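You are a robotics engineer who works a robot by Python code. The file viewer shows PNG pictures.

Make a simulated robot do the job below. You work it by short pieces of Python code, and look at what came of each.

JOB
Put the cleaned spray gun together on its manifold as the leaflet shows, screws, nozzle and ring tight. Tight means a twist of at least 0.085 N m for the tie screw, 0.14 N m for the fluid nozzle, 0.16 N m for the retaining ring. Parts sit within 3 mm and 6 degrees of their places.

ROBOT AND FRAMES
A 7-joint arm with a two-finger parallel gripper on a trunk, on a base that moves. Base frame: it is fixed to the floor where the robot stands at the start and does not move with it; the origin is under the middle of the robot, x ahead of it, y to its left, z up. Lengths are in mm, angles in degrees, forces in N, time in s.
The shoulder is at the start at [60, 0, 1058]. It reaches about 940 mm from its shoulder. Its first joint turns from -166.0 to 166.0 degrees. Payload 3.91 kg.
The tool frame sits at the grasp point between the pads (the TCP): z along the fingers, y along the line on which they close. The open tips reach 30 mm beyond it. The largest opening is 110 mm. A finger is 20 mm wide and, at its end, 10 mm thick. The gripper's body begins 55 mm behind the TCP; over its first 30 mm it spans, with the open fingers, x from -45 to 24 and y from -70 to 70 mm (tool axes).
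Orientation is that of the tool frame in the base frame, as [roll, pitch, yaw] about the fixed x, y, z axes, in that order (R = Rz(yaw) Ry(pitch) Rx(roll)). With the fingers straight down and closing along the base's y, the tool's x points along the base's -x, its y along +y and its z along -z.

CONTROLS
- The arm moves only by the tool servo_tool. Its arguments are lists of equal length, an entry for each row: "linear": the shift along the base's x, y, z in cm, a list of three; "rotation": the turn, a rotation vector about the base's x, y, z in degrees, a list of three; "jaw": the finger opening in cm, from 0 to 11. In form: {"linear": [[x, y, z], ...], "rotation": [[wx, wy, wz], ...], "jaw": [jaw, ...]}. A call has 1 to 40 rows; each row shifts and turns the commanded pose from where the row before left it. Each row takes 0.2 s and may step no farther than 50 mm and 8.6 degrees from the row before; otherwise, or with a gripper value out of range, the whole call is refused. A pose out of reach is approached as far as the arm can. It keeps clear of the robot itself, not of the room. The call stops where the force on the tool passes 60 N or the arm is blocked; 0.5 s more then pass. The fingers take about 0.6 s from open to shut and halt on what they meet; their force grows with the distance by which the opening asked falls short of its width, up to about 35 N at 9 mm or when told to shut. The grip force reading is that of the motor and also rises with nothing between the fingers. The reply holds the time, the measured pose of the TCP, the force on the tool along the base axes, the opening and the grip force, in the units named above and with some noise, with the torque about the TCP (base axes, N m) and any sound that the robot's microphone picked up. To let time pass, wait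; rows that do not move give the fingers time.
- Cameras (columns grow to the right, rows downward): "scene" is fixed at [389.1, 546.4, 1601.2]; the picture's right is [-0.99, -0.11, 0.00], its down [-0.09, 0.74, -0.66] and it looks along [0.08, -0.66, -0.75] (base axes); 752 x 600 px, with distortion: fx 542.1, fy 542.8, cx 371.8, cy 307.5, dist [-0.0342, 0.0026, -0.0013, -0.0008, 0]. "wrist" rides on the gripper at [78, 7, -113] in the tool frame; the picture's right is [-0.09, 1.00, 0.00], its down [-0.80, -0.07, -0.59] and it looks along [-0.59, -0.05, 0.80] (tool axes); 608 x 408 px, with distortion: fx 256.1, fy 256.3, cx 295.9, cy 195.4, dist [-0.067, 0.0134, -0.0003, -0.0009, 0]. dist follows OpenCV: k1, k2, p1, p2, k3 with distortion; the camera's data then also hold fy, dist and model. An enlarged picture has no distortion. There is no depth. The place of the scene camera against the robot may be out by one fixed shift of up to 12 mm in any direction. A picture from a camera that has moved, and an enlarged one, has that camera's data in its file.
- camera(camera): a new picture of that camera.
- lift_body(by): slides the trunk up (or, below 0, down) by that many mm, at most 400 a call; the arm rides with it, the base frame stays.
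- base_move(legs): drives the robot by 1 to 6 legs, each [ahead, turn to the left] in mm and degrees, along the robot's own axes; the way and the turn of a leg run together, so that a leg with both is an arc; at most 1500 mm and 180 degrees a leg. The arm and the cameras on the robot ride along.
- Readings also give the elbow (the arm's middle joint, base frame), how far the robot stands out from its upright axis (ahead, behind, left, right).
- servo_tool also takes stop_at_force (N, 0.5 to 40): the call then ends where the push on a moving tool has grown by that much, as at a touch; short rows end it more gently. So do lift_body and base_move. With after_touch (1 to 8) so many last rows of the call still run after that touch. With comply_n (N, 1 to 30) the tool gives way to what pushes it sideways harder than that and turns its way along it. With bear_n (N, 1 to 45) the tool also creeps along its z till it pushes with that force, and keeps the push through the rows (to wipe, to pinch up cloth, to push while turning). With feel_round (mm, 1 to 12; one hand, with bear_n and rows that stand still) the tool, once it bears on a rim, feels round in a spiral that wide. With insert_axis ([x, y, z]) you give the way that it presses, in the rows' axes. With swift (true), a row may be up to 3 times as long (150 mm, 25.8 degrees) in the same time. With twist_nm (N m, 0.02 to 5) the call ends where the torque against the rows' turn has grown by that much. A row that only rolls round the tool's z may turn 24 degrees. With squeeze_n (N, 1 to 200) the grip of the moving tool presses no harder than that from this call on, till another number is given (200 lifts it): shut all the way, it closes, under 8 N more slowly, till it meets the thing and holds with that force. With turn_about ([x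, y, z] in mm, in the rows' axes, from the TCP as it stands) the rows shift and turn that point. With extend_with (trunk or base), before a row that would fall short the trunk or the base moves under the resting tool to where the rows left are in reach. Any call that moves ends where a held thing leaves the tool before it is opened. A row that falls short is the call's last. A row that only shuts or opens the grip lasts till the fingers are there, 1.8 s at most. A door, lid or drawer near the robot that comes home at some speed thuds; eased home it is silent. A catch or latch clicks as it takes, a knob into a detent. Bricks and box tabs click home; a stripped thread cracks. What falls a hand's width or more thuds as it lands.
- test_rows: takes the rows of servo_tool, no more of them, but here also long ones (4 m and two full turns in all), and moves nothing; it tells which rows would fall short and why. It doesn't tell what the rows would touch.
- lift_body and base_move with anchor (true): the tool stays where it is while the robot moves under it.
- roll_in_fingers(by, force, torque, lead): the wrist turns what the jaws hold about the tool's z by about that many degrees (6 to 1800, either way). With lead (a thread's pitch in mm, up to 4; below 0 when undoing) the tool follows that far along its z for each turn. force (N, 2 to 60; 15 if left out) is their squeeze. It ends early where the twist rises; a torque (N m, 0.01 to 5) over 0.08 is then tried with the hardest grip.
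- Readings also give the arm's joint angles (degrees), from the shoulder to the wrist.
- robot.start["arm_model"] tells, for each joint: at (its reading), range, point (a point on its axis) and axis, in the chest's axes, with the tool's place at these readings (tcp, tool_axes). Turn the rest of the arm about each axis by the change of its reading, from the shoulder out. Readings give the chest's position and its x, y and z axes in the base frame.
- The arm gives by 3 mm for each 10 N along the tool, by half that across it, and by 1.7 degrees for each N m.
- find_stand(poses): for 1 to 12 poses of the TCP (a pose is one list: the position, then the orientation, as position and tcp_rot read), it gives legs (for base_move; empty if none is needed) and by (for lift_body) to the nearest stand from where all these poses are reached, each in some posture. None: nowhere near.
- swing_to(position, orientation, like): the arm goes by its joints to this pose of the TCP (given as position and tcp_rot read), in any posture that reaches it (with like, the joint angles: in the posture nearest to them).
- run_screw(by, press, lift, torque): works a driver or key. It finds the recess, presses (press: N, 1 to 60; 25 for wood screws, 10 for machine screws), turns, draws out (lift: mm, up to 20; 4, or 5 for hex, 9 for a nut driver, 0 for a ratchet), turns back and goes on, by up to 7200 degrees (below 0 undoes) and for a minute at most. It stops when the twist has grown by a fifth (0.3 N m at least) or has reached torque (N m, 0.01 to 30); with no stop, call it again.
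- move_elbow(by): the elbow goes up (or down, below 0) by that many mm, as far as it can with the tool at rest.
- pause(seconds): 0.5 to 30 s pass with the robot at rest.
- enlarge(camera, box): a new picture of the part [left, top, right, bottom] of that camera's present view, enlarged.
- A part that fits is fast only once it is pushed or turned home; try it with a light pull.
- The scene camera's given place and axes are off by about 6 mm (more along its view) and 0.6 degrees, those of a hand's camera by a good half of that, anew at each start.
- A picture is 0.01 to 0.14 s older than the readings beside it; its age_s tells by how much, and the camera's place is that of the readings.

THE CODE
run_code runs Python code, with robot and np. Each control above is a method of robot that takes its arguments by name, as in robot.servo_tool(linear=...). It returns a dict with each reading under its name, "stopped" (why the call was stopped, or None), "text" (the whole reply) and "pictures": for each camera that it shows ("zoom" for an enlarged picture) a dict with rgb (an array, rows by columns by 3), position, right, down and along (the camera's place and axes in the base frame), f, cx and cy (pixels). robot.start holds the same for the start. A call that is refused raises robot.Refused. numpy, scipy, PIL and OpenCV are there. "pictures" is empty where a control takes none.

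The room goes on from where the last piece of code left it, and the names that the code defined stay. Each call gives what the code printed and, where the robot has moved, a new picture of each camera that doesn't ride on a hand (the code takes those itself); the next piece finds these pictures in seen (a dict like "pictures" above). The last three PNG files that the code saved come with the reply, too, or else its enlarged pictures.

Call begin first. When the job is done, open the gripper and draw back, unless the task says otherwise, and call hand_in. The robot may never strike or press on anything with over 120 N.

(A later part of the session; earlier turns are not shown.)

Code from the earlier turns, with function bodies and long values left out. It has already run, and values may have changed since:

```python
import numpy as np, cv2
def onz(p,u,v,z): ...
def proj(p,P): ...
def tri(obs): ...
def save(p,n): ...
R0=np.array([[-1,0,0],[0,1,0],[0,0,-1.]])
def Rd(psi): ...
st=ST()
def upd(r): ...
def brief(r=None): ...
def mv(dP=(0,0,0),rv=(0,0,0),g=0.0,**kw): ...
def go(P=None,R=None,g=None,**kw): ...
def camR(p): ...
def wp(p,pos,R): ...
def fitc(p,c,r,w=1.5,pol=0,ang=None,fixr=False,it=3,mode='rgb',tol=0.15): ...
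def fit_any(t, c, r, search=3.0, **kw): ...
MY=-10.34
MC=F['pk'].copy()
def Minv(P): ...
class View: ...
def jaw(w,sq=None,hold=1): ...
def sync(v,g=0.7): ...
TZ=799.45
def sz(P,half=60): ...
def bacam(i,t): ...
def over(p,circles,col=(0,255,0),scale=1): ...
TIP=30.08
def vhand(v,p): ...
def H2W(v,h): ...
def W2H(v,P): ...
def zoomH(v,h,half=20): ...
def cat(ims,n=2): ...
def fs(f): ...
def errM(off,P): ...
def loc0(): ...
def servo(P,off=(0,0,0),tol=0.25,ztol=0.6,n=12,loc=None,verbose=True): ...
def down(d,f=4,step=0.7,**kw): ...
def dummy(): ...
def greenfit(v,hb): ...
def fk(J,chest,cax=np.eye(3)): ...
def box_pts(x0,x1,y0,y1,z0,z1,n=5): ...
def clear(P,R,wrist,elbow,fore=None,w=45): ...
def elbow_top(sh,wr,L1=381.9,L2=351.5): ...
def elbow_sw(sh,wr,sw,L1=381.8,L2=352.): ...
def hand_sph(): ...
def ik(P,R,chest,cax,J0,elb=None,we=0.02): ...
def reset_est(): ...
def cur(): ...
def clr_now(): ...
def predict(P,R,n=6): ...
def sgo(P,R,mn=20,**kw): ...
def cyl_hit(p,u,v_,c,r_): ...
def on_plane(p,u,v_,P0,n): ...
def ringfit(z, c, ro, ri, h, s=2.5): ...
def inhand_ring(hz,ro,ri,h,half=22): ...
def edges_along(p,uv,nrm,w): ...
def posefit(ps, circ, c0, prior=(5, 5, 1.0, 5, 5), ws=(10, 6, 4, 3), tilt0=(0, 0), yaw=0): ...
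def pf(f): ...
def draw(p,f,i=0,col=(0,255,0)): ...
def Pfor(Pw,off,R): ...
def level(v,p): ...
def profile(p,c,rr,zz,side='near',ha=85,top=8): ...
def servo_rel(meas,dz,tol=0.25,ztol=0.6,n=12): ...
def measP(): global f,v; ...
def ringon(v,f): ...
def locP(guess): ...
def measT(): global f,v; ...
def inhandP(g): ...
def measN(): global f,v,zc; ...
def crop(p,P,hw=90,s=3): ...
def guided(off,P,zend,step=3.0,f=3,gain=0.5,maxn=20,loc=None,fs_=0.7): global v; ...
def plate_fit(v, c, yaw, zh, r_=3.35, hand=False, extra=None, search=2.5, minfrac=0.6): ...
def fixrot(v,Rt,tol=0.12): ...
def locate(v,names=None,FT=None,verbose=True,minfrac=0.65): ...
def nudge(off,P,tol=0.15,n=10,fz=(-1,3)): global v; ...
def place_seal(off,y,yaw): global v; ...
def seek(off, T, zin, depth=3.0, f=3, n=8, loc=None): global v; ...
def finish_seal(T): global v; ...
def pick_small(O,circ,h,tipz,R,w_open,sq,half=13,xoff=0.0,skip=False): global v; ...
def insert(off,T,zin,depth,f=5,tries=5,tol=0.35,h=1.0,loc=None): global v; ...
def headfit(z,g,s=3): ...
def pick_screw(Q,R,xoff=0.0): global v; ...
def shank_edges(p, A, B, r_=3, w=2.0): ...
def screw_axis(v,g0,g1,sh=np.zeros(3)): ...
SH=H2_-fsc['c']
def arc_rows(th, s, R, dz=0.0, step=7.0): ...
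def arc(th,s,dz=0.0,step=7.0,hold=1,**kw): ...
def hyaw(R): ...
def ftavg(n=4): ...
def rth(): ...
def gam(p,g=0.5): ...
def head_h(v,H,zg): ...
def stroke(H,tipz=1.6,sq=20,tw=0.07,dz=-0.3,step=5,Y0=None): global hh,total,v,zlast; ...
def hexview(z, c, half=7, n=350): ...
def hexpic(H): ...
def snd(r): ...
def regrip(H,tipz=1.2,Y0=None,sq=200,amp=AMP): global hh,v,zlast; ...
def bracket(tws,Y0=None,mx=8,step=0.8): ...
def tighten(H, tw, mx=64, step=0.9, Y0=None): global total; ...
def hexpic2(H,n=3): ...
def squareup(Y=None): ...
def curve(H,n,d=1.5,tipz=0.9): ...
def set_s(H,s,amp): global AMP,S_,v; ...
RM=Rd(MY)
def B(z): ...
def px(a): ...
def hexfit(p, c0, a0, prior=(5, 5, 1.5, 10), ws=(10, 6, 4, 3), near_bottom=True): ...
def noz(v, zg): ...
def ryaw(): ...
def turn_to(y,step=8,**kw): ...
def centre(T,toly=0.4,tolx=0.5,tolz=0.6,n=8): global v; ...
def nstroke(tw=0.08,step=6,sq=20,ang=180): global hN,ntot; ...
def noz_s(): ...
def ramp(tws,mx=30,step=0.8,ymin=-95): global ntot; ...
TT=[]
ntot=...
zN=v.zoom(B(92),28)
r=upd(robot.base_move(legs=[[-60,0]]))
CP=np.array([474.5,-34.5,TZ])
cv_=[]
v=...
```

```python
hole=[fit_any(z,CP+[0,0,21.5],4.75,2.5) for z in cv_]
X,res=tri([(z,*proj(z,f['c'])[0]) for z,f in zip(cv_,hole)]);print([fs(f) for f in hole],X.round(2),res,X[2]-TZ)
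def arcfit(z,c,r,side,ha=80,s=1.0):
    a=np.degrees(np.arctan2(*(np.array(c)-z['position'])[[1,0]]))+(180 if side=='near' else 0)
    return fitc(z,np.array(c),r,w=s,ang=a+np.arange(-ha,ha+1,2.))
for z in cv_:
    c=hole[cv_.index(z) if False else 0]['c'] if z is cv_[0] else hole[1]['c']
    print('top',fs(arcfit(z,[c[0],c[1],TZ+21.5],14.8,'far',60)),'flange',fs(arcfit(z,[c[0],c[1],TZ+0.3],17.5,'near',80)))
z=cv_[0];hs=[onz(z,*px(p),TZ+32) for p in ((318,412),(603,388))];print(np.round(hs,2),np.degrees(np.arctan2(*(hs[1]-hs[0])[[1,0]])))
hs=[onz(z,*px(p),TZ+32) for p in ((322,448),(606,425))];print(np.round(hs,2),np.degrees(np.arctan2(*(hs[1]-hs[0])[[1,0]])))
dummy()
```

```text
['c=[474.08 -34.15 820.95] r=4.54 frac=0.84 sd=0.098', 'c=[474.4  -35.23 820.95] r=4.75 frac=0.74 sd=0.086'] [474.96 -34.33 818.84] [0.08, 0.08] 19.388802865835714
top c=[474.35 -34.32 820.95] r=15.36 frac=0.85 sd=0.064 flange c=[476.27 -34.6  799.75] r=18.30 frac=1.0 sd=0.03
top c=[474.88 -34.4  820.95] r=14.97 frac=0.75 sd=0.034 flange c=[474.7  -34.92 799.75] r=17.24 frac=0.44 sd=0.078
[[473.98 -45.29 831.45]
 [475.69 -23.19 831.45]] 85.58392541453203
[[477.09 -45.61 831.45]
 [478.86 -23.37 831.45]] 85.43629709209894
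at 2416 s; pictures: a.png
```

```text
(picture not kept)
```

```python
z=cv_[0]
for a,b,zz in (((253,240),(664,225),2),((271,340),(650,320),21)):
    A=onz(z,*px(a),TZ+zz);Bb=onz(z,*px(b),TZ+zz);print(np.linalg.norm(A-Bb)/2,(A+Bb)/2)
best=[]
for rf in (17.0,17.5,18.0):
  for ht in (20,21,22):
    for rt in (14.8,15.0,15.3):
        CC=[(rt,ht-0.4,'far',50),(rf,0.3,'near',75)]
        fa=[posefit(z_,CC,CP+[0.3,0,0],prior=(5,5,0.3,.01,.01),ws=(8,5,3)) for z_ in cv_]
        best.append((round(float(np.linalg.norm(fa[0]['c']-fa[1]['c'])),2),fa[0]['sd'],fa[1]['sd'],fa[0]['frac'],fa[1]['frac'],rf,ht,rt,fa[0]['c'].round(2).tolist()))
for b in sorted(best,key=lambda b:b[1]+b[2]-b[3]-b[4])[:6]: print(b)
b=sorted(best,key=lambda b:b[1]+b[2]-b[3]-b[4])[0]
CC=[(b[7],b[6]-0.4,'far',50),(b[5],0.3,'near',75)]
fa=[posefit(z_,CC,CP+[0.3,0,0],prior=(5,5,0.3,.01,.01),ws=(8,5,3)) for z_ in cv_]
save(cat([cv2.resize(draw(z_,f),None,fx=1.5,fy=1.5) for z_,f in zip(cv_,fa)]),'a.png')
```

```text
18.032006305523304 [473.53578428 -34.11562357 801.45      ]
15.395068969779764 [474.05325685 -34.08341661 820.45      ]
(0.38, 0.29, 0.42, np.float64(0.77), np.float64(0.72), 18.0, 22, 14.8, [475.15, -34.42, 798.99])
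(0.42, 0.34, 0.39, np.float64(0.78), np.float64(0.69), 18.0, 21, 15.3, [475.13, -34.45, 799.06])
(4.07, 0.45, 0.31, np.float64(0.75), np.float64(0.67), 18.0, 21, 15.0, [476.76, -34.67, 796.71])
(1.21, 0.35, 0.46, np.float64(0.8), np.float64(0.65), 18.0, 22, 15.3, [475.85, -34.56, 796.74])
(3.99, 0.46, 0.34, np.float64(0.77), np.float64(0.66), 18.0, 21, 14.8, [476.48, -34.62, 797.61])
(3.88, 0.49, 0.36, np.float64(0.82), np.float64(0.65), 18.0, 20, 15.3, [476.45, -34.65, 797.67])
at 2416 s; pictures: a.png
```

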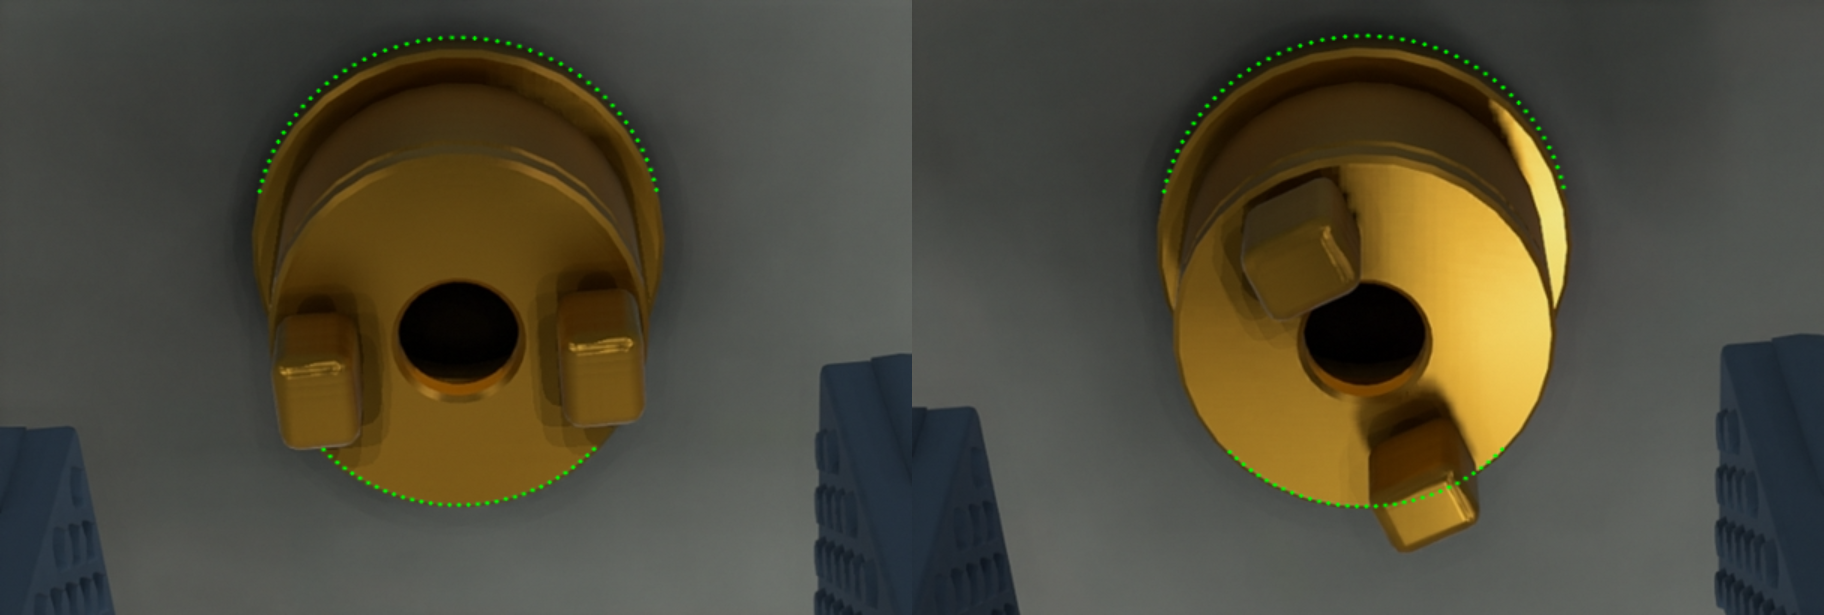

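```python
CC=[(15.05,20.9,'far',50),(18.0,0.3,'near',75),(4.85,20.6,'near',70)]
CP=np.array([474.9,-34.4,TZ]);RC=Rd(-4.5)
sgo((CP[0],CP[1],TZ+TIP+45),RC,jaw=48)
go((CP[0],CP[1],TZ+TIP+10),RC,step=6)
v=View();z=v.zoom(CP+[0,0,14],24);f=posefit(z,CC,CP,prior=(5,5,0.1,.01,.01),ws=(12,8,5,3));print(pf(f))
e=f['c']-H2W(v,(0,-0.1,0));mv((e[0],e[1],0),hold=2)
r=down(14,2.2,step=0.8)
assert r['stopped']
g=np.array([0,0,-TIP]);v=View();z0=zoomH(v,g+[0,0,14],24);f0=posefit(z0,CC,g,prior=(5,5,0.05,.01,.01),ws=(12,8,5,3));f0b=posefit(z0,CC,f0['c'],prior=(5,5,5,.01,.01),ws=(5,3));print('touch',pf(f0),pf(f0b))
mv((0,0,4.5),hold=2,step=1);g=np.array([0,0,-TIP-4.2])
for i in range(8):
    v=View();z=zoomH(v,g+[0,0,14],24);f=posefit(z,CC,g,prior=(5,5,0.3,.01,.01),ws=(12,8,5,3));e=f['c']-[0,-0.1,0];e[2]=0;print(pf(f))
    if abs(e[1])<0.35 and abs(e[0])<0.7: break
    mv(0.55*(v.R@R0.T@e),hold=2,stop_at_force=4)
save(cat([draw(z0,f0),draw(z,f)]),'a.png')
```

```text
[477.4, -34.3, 874.4] [-7.1, 26.7, 0.6, 129.8, -0.9, 23.5, 3.1] {'hand_leaf': 185, 'hand_wall': 457, 'arm_leaf': 253, 'arm_wall': 457, 'fing_leaf': 185, 'fing_wall': 497, 'hand_tab': 130} [ 303.  -28. 1385.] 
c=[475.08 -34.52 799.44] tilt=[-0. -0.] frac=0.61 sd=0.46
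down 14 -> [476.4, -36.7, 829.9] F [-0.1, 0.2, 0.3] w 48.0 STOP stopped in row 13: the force on the tool changed by as much as was ask []
touch c=[ -0.43   0.79 -30.09] tilt=[-0. -0.] frac=0.69 sd=0.62 c=[ -0.2    0.79 -30.49] tilt=[-0. -0.] frac=0.69 sd=0.52
c=[ -0.31   0.6  -34.55] tilt=[-0. -0.] frac=0.67 sd=0.5
c=[ -0.34   0.6  -34.56] tilt=[-0. -0.] frac=0.68 sd=0.55
c=[ -0.3    0.58 -34.64] tilt=[-0. -0.] frac=0.68 sd=0.55
c=[  2.51  -0.72 -39.03] tilt=[0. 0.] frac=0.53 sd=0.62
c=[  0.08  -0.43 -34.28] tilt=[-0.  0.] frac=0.34 sd=0.63
at 2428 s; pictures: scene, a.png
```

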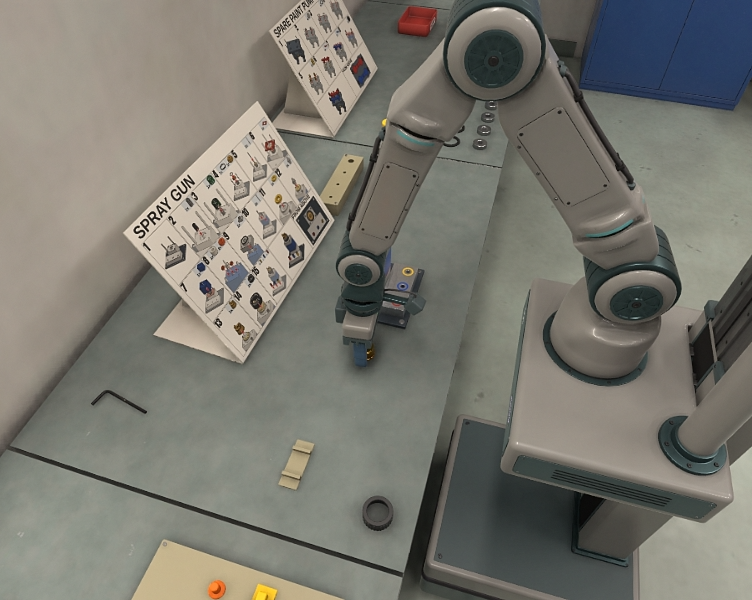

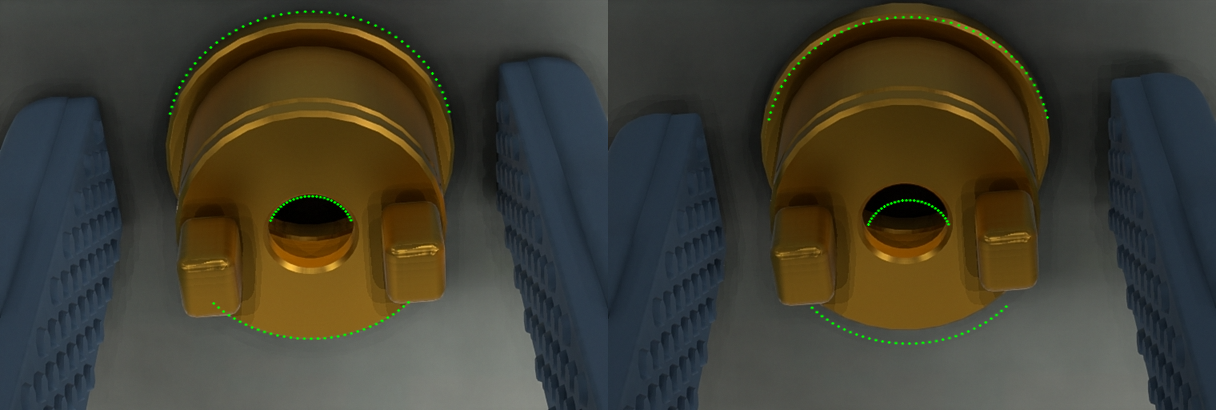

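```python
CC=[(15.05,20.9,'far',32),(18.0,0.3,'near',75),(4.85,20.6,'near',70)]
def capfit(z,g,prior=(5,5,0.02,.01,.01),ax=np.array([1.,0,0])):
    fs_=[posefit(z,CC,np.array(g)+ax*d,prior=prior,ws=(7,5,3)) for d in (-3,-2,-1,0,1,2,3)]
    return max(fs_,key=lambda f:f['frac'])
for i in range(8):
    v=View();z=zoomH(v,g+[0,0,14],26);f=capfit(z,g);e=f['c']-[0,-0.1,0];e[2]=0;print(pf(f))
    if abs(e[1])<0.35 and abs(e[0])<0.7: break
    mv(0.6*(v.R@R0.T@e),hold=2,stop_at_force=4)
jaw(35);jaw(0,sq=15,hold=4);brief()
mv((0,0,25),step=4,hold=2)
v=View();z2=zoomH(v,g+[0,0,14],26);fC=capfit(z2,f['c']);print('held',pf(fC));f3=posefit(z2,CC,fC['c'],prior=(5,5,2,5,5),ws=(5,3));print(pf(f3))
save(cat([draw(z,f),draw(z2,fC)]),'a.png')
```

```text
c=[ -2.05  -0.65 -34.28] tilt=[-0. -0.] frac=0.51 sd=0.31
c=[ -0.08   0.63 -34.28] tilt=[-0. -0.] frac=0.54 sd=0.43
c=[  0.02  -0.41 -34.28] tilt=[-0. -0.] frac=0.52 sd=0.34
t=2432.4 P=[475.7, -35.0, 834.0] rot=[-180.0, 0.0, 175.5] F=[-0.21, -0.27, 0.43] T=[-0.01, 0.01, 0.03] w=30.6 g=12.8 J=[-7.4, 32.6, 0.4, 130.1, -1.1, 17.3, 3.2]  ["joints allow a turn about the tool's z of: [230.0, -240.0]"]
held c=[  2.45  -0.25 -34.28] tilt=[-0.  0.] frac=0.66 sd=0.5
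c=[  2.53  -0.35 -34.58] tilt=[-0.9  0.2] frac=0.6 sd=0.43
at 2435 s; pictures: scene, a.png
```

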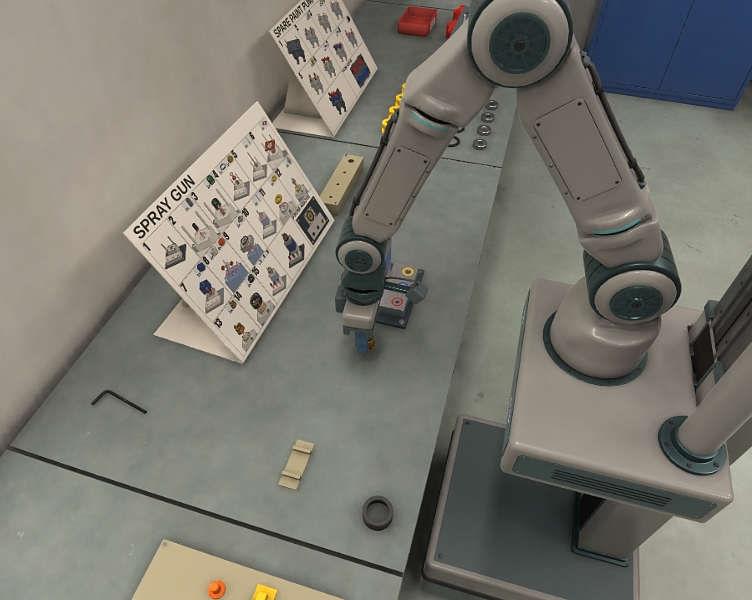

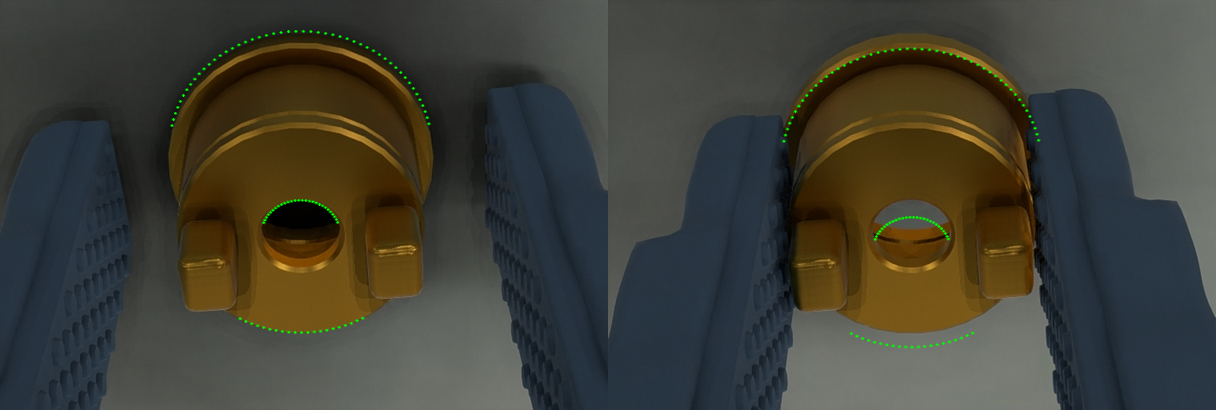

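```python
offC=np.array([0.05,-0.15,-34.3])
fC=posefit(z2,CC,offC,prior=(5,5,0.02,.01,.01),ws=(4,3));print(pf(fC));offC=fC['c'].copy()
def horn_ang(z,c):
    # direction of the line through the two horns, from the far edges of their tops
    out=[]
    return out
sgo((475,-40,1025),RC)
sgo(Pfor(B(128),offC,RM),RM)
v=locate(View());print(fixrot(v,RM));sync(v)
v=servo(B(112),offC,tol=0.4,ztol=1.0,n=7)
s_=sz(B(105),20);a=crop(s_,B(105),130,3)
e,r=guided(offC,B(86.1),-2.5,step=3,f=2.5,gain=0.5,fs_=0.6)
s_=sz(B(95),20);save(cat([a,crop(s_,B(100),130,3),v.zoom(B(98),26)]),'a.png');brief()
```

```text
c=[  0.28  -0.06 -34.3 ] tilt=[-0. -0.] frac=0.61 sd=0.25
[476.8, -39.8, 1026.4] [-6.0, 8.1, 1.0, 123.1, -0.3, 48.8, 1.6] {'hand_leaf': 256, 'hand_wall': 456, 'arm_leaf': 312, 'arm_wall': 456, 'fing_leaf': 254, 'fing_wall': 498, 'hand_tab': 282} [ 189.  -24. 1434.] 
[474.6, -189.8, 1013.4] [8.4, 13.9, -7.0, 118.0, 2.3, 48.4, -16.4] {'hand_leaf': 223, 'hand_wall': 434, 'arm_leaf': 288, 'arm_wall': 431, 'fing_leaf': 220, 'fing_wall': 476, 'hand_tab': 269} [ 218.  -62. 1423.] 
loc ['y', 'b', 'r', 'ra', 'rb', 'rc', 'rd', 'g1'] corr [-0.44 -0.12 -0.5   0.08  0.   -0.05] cost 1.5 M [ -1.49  -0.4  163.01] tilt [ 0.16  0.09 -0.12]
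[-0.16 -0.09  0.12]
servo [[1.17, 0.11, -16.35], [-1.88, 0.95, 0.89], [0.01, 0.15, -0.01]] n 8
  [-0.01 -0.13 25.98] -> [-0.12, -0.24, -0.52]  
  [-0.67 -1.22 22.71] -> [-0.39, 0.4, -0.7]  
  [ 0.56  0.5  20.19] -> [0.08, 0.12, -0.91]  
  [-0.21  0.49 17.01] -> [-0.14, 0.23, -1.13]  
  [ 0.11  0.69 12.81] -> [-0.24, -0.13, -1.02]  
  [ 0.39 -0.25 10.93] -> [-0.04, -0.24, -0.72]  
  [-0.04  0.29  7.92] -> [0.28, -0.18, -0.47]  
  [-0.06  0.88  4.01] -> [-1.1, 2.1, -2.5] STOP 
stopped at [ 0.49 -0.45  2.73]
t=2455.2 P=[477.5, -190.1, 973.1] rot=[179.9, -0.1, 169.6] F=[-1.1, 2.1, -2.5] T=[0.04, 0.04, 0.01] w=30.6 g=13.1 J=[8.8, 18.1, -6.6, 120.0, 3.2, 42.3, -17.2] STOP:stopped in row 6: the force on the tool changed by as much as was asked; the commanded pose now lies on the row's line, as far along as the tool got ["joints allow a turn about the tool's z of: [240.0, -220.0]", "stopped in row 6: the force on the tool changed by as much as was asked; the commanded pose now lies on the row's line, as far along as the tool got"]
at 2455 s; pictures: scene, a.png
```

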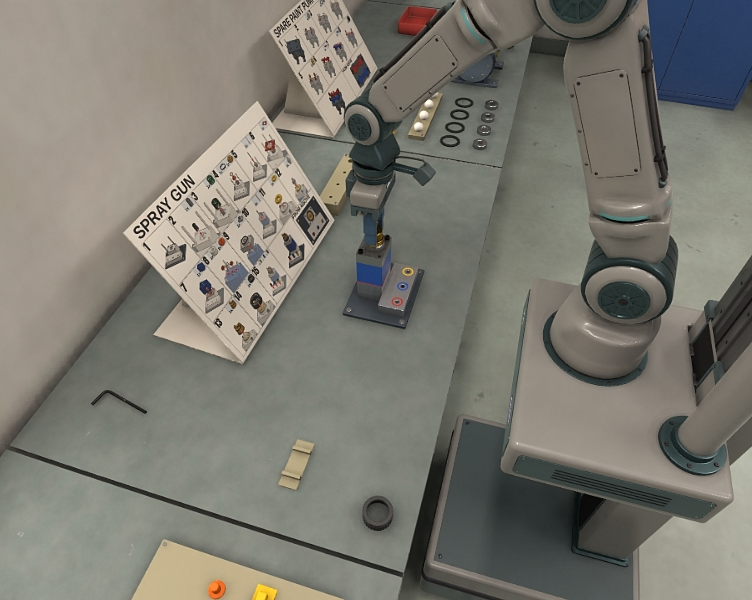

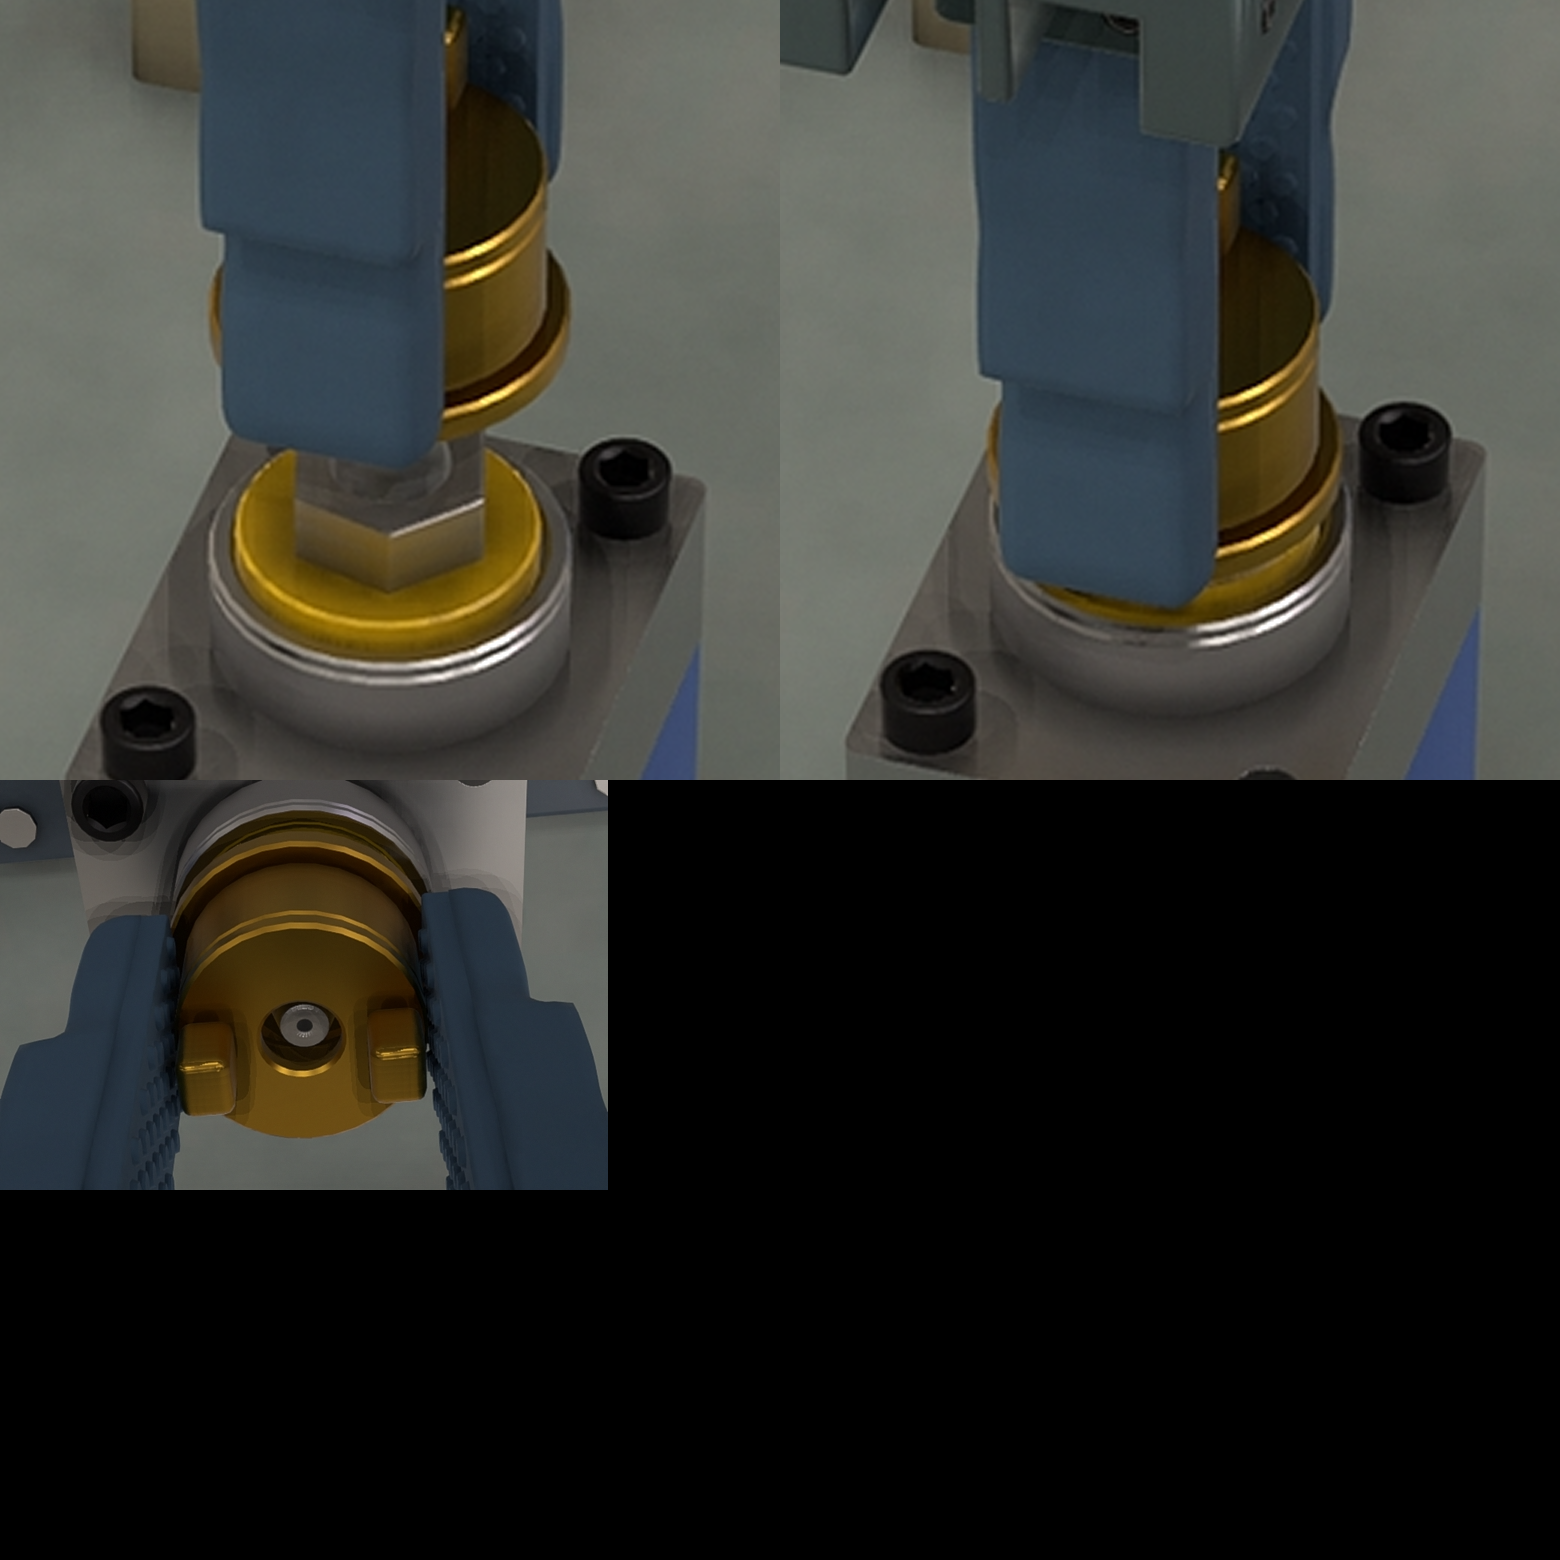

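```python
for k in range(14):
    v=loc0();e=H2W(v,offC)-B(86.1);F=np.array(upd(robot.pause(seconds=0.6))['mean force']);print(e.round(2),F)
    lat=np.linalg.norm(e[:2])
    if F[2]>2.5 and lat<0.5: break
    dz=0.2 if F[2]>2.5 else -0.9
    r=mv((-0.45*e[0],-0.45*e[1],dz),step=0.3,hold=2,stop_at_force=4)
    if snd(r): print(snd(r))
s_=sz(B(95),20);save(cat([crop(s_,B(100),130,3),v.zoom(B(98),26)]),'a.png');brief()
```

```text
[ 0.49 -0.45  2.73] [-1.5   2.59 -0.98]
[0.13 0.5  1.14] [ 0.4   0.04 -1.22]
[-0.64 -0.46  1.31] [-0.16 -0.13 -0.68]
[-0.07 -0.39  0.99] [0.45 0.02 0.08]
[-0.17 -0.42  1.03] [ 0.54 -0.17 -0.02]
[-0.42 -0.24  0.94] [-0.26  0.18  2.81]
t=2465.4 P=[475.9, -189.9, 970.6] rot=[-179.8, 0.0, 169.5] F=[-0.26, 0.18, 2.81] T=[-0.03, 0.05, 0.01] w=30.6 g=12.6 J=[8.7, 18.0, -6.7, 120.4, 3.0, 41.6, -17.0]
at 2465 s; pictures: scene, a.png
```

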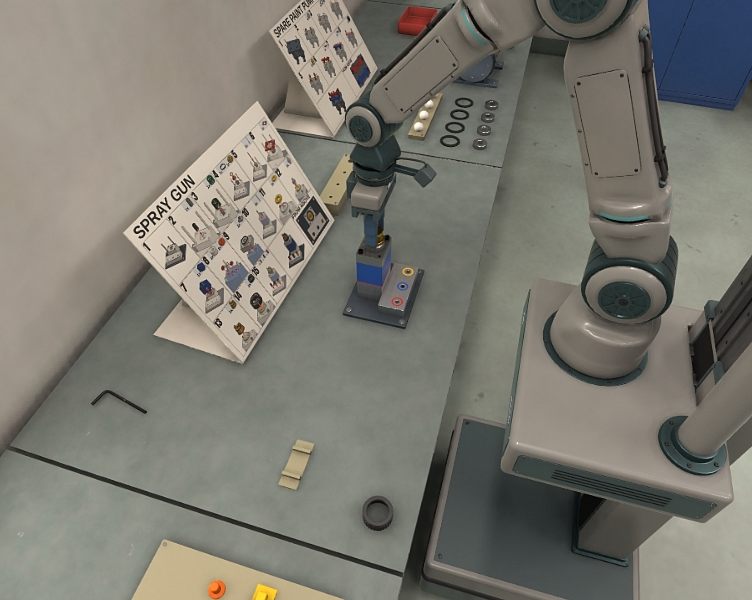

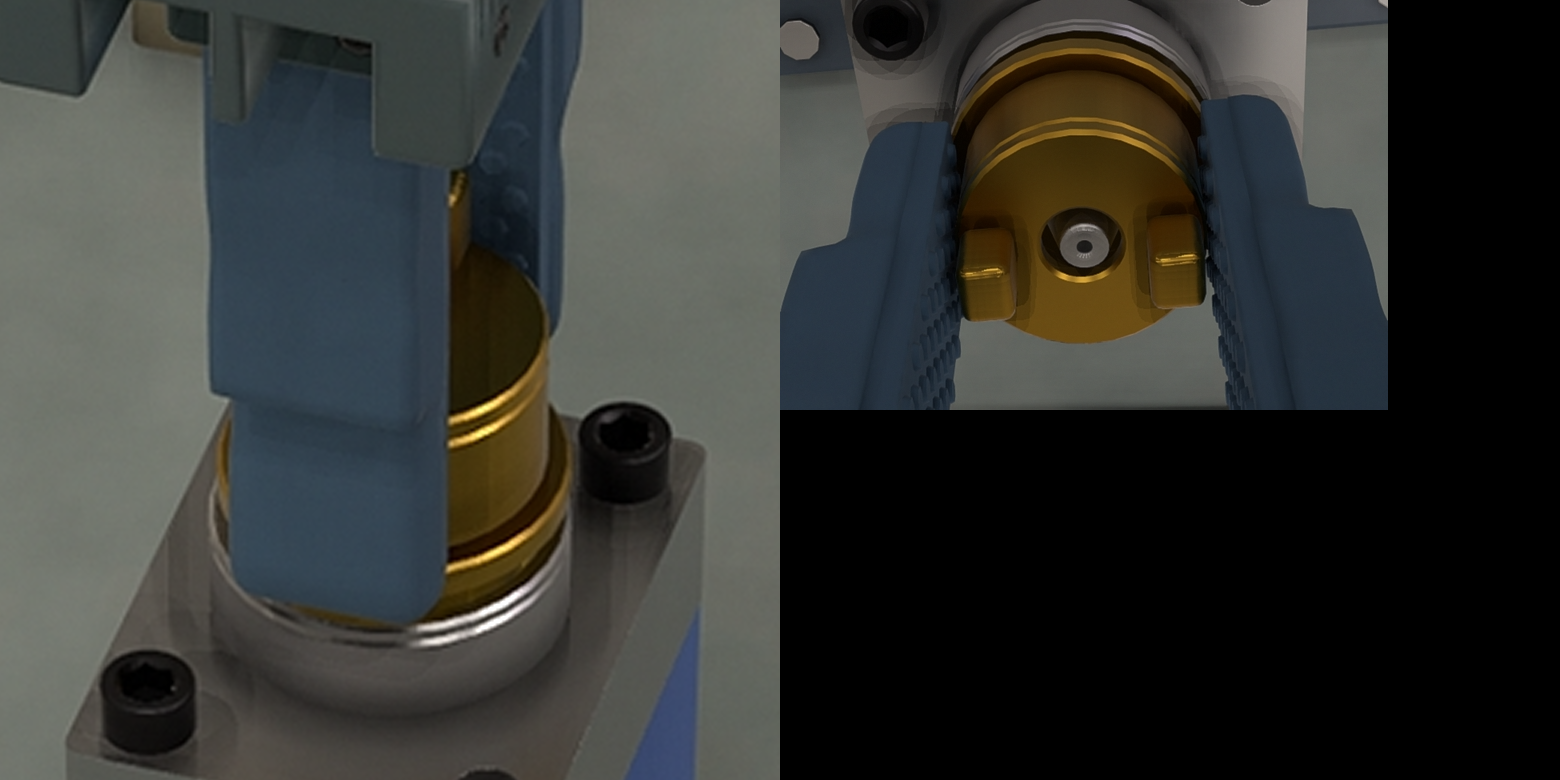

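```python
mv((0.2,0.1,0.4),hold=2)
jaw(35,sq=200,hold=2);jaw(46)
mv((0,0,25),step=5,hold=1);mv((0,0,25),hold=2)
v=locate(View());za=v.zoom(B(102),26);s_=sz(B(100),20)
turn_to(80);v=locate(View());zb=v.zoom(B(102),26)
f=posefit([za,zb],[(15.05,20.9,'far',32),(4.85,20.6,'near',70)],B(86.6),prior=(5,5,5,.01,.01),ws=(7,5,3));print(pf(f),Minv(f['c']).round(2))
f_=posefit(cv_,[(15.05,20.9,'far',32),(4.85,20.6,'near',70)],CP,prior=(5,5,5,.01,.01),ws=(7,5,3));print('on bench',pf(f_),f_['c'][2]-TZ)
s2=wp(s_,s_['position']+SH,camR(s_));s3=crop(s2,B(97),130,3)
save(cat([cv2.resize(draw(za,f,0),None,fx=1.3,fy=1.3),cv2.resize(draw(zb,f,1),None,fx=1.3,fy=1.3),over(s3,[(B(86.1),18.0),(B(84.1),18.5)]),s3]),'a.png')
```

```text
loc ['y', 'b', 'r', 'ra', 'rb', 'rc', 'rd', 'g1', 'g2'] corr [ 1.01 -0.8  -0.44 -0.02 -0.04  0.07] cost 2.6 M [  1.1   -1.59 169.27] tilt [-0.07 -0.03 -0.05]
loc ['y', 'b', 'r', 'rc', 'rd', 'g1', 'g2'] corr [ 0.04  0.14 -0.06 -0.01  0.01  0.05] cost 1.3 M [ -1.    -0.33 169.88] tilt [ 0.05  0.08 80.33]
c=[ 474.7  -190.79  937.  ] tilt=[ 0. -0.] frac=0.48 sd=0.44 [-0.77 -0.87 87.67]
on bench c=[474.26 -34.3  800.76] tilt=[-0. -0.] frac=0.69 sd=0.4 1.312506745368978
at 2473 s; pictures: scene, a.png
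```

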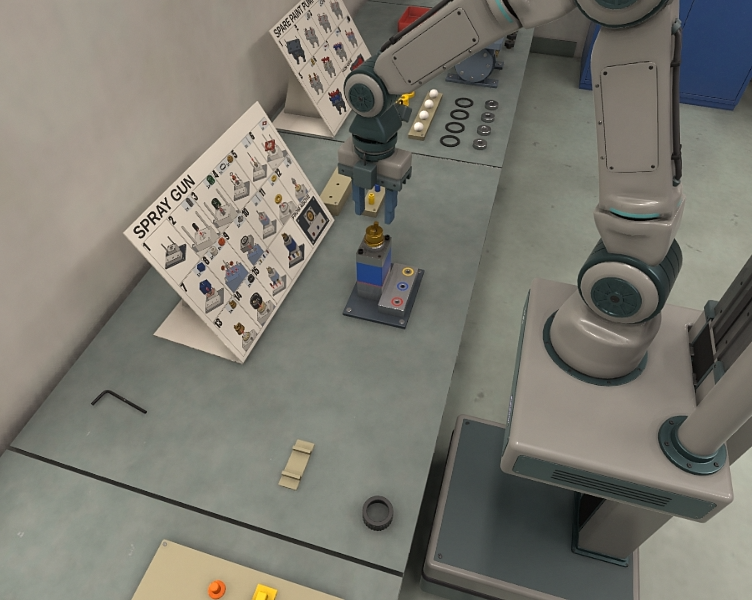

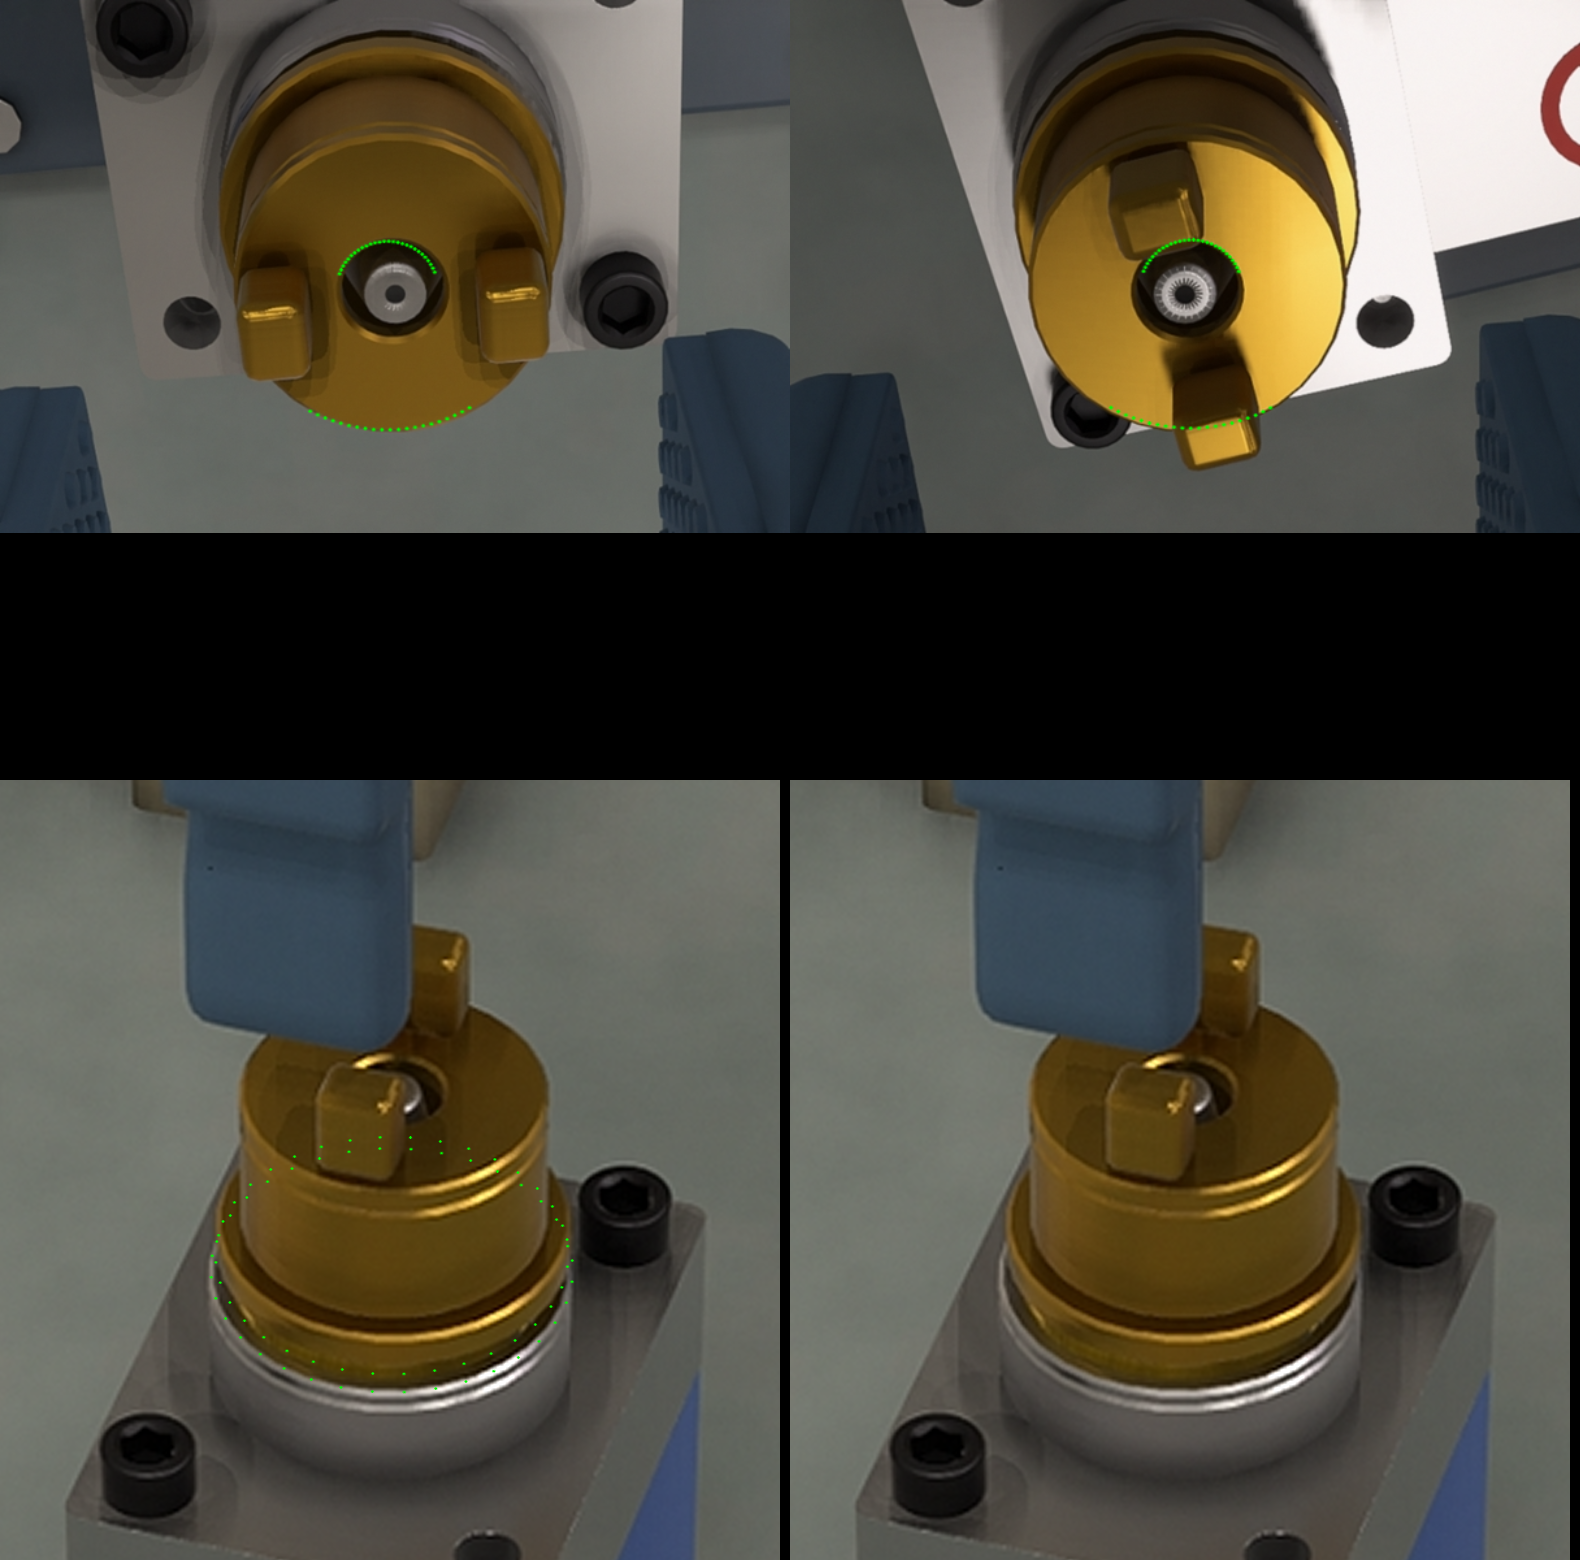

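```python
def p13(a): return (np.array(a,float)+0.5)/1.3-0.5
hs=[Minv(onz(za,*p13(p),MC[2]+118.1)) for p in ((275,379),(515,361))];print(np.round(hs,2),'horn line',np.degrees(np.arctan2(*(hs[1]-hs[0])[[1,0]])))
turn_to(0)
sgo((470,-120,1045),RM,jaw=62)
RG=np.array([422.,258,TZ]);rg_=[]
sgo((440,200,1000),RM)
for y in (MY,MY+70):
    sgo((RG[0],RG[1],TZ+TIP+45),Rd(y));v=View();rg_.append(v.zoom(RG+[0,0,10],30))
s_=sz(RG+[0,0,8],30)
save(cat([cv2.resize(c_['rgb'],None,fx=1.5,fy=1.5) for c_ in rg_]+[cv2.resize(gam(c_,0.5),None,fx=1.5,fy=1.5) for c_ in rg_]),'a.png')
```

```text
[[  2.93 -11.77 118.1 ]
 [  3.09  10.72 118.1 ]] horn line 89.60021887873754
[469.9, -120.2, 1047.8] [2.0, 6.9, -3.4, 120.6, 0.3, 52.5, -5.5] {'hand_leaf': 254, 'hand_wall': 451, 'arm_leaf': 317, 'arm_wall': 449, 'fing_leaf': 254, 'fing_wall': 493, 'hand_tab': 303} [ 180.  -38. 1436.] 
[440.4, 200.0, 1003.2] [-29.4, 14.2, 15.0, 119.8, -5.3, 46.6, 47.5] {'hand_leaf': 344, 'hand_wall': 538, 'arm_leaf': 412, 'arm_wall': 534, 'fing_leaf': 333, 'fing_wall': 579, 'hand_tab': 259} [ 217.   34. 1422.] 
[419.8, 259.2, 875.8] [-41.4, 31.0, 11.4, 121.2, -12.4, 29.0, 62.1] {'hand_leaf': 330, 'hand_wall': 568, 'arm_leaf': 398, 'arm_wall': 566, 'fing_leaf': 338, 'fing_wall': 610, 'hand_tab': 131} [ 289.  107. 1370.] 
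[421.8, 257.4, 875.4] [-27.2, 33.6, 28.2, 121.4, -30.2, 31.7, 7.6] {'hand_leaf': 316, 'hand_wall': 544, 'arm_leaf': 396, 'arm_wall': 564, 'fing_leaf': 322, 'fing_wall': 572, 'hand_tab': 131} [ 321.   70. 1361.]
at 2484 s; pictures: scene, a.png
```

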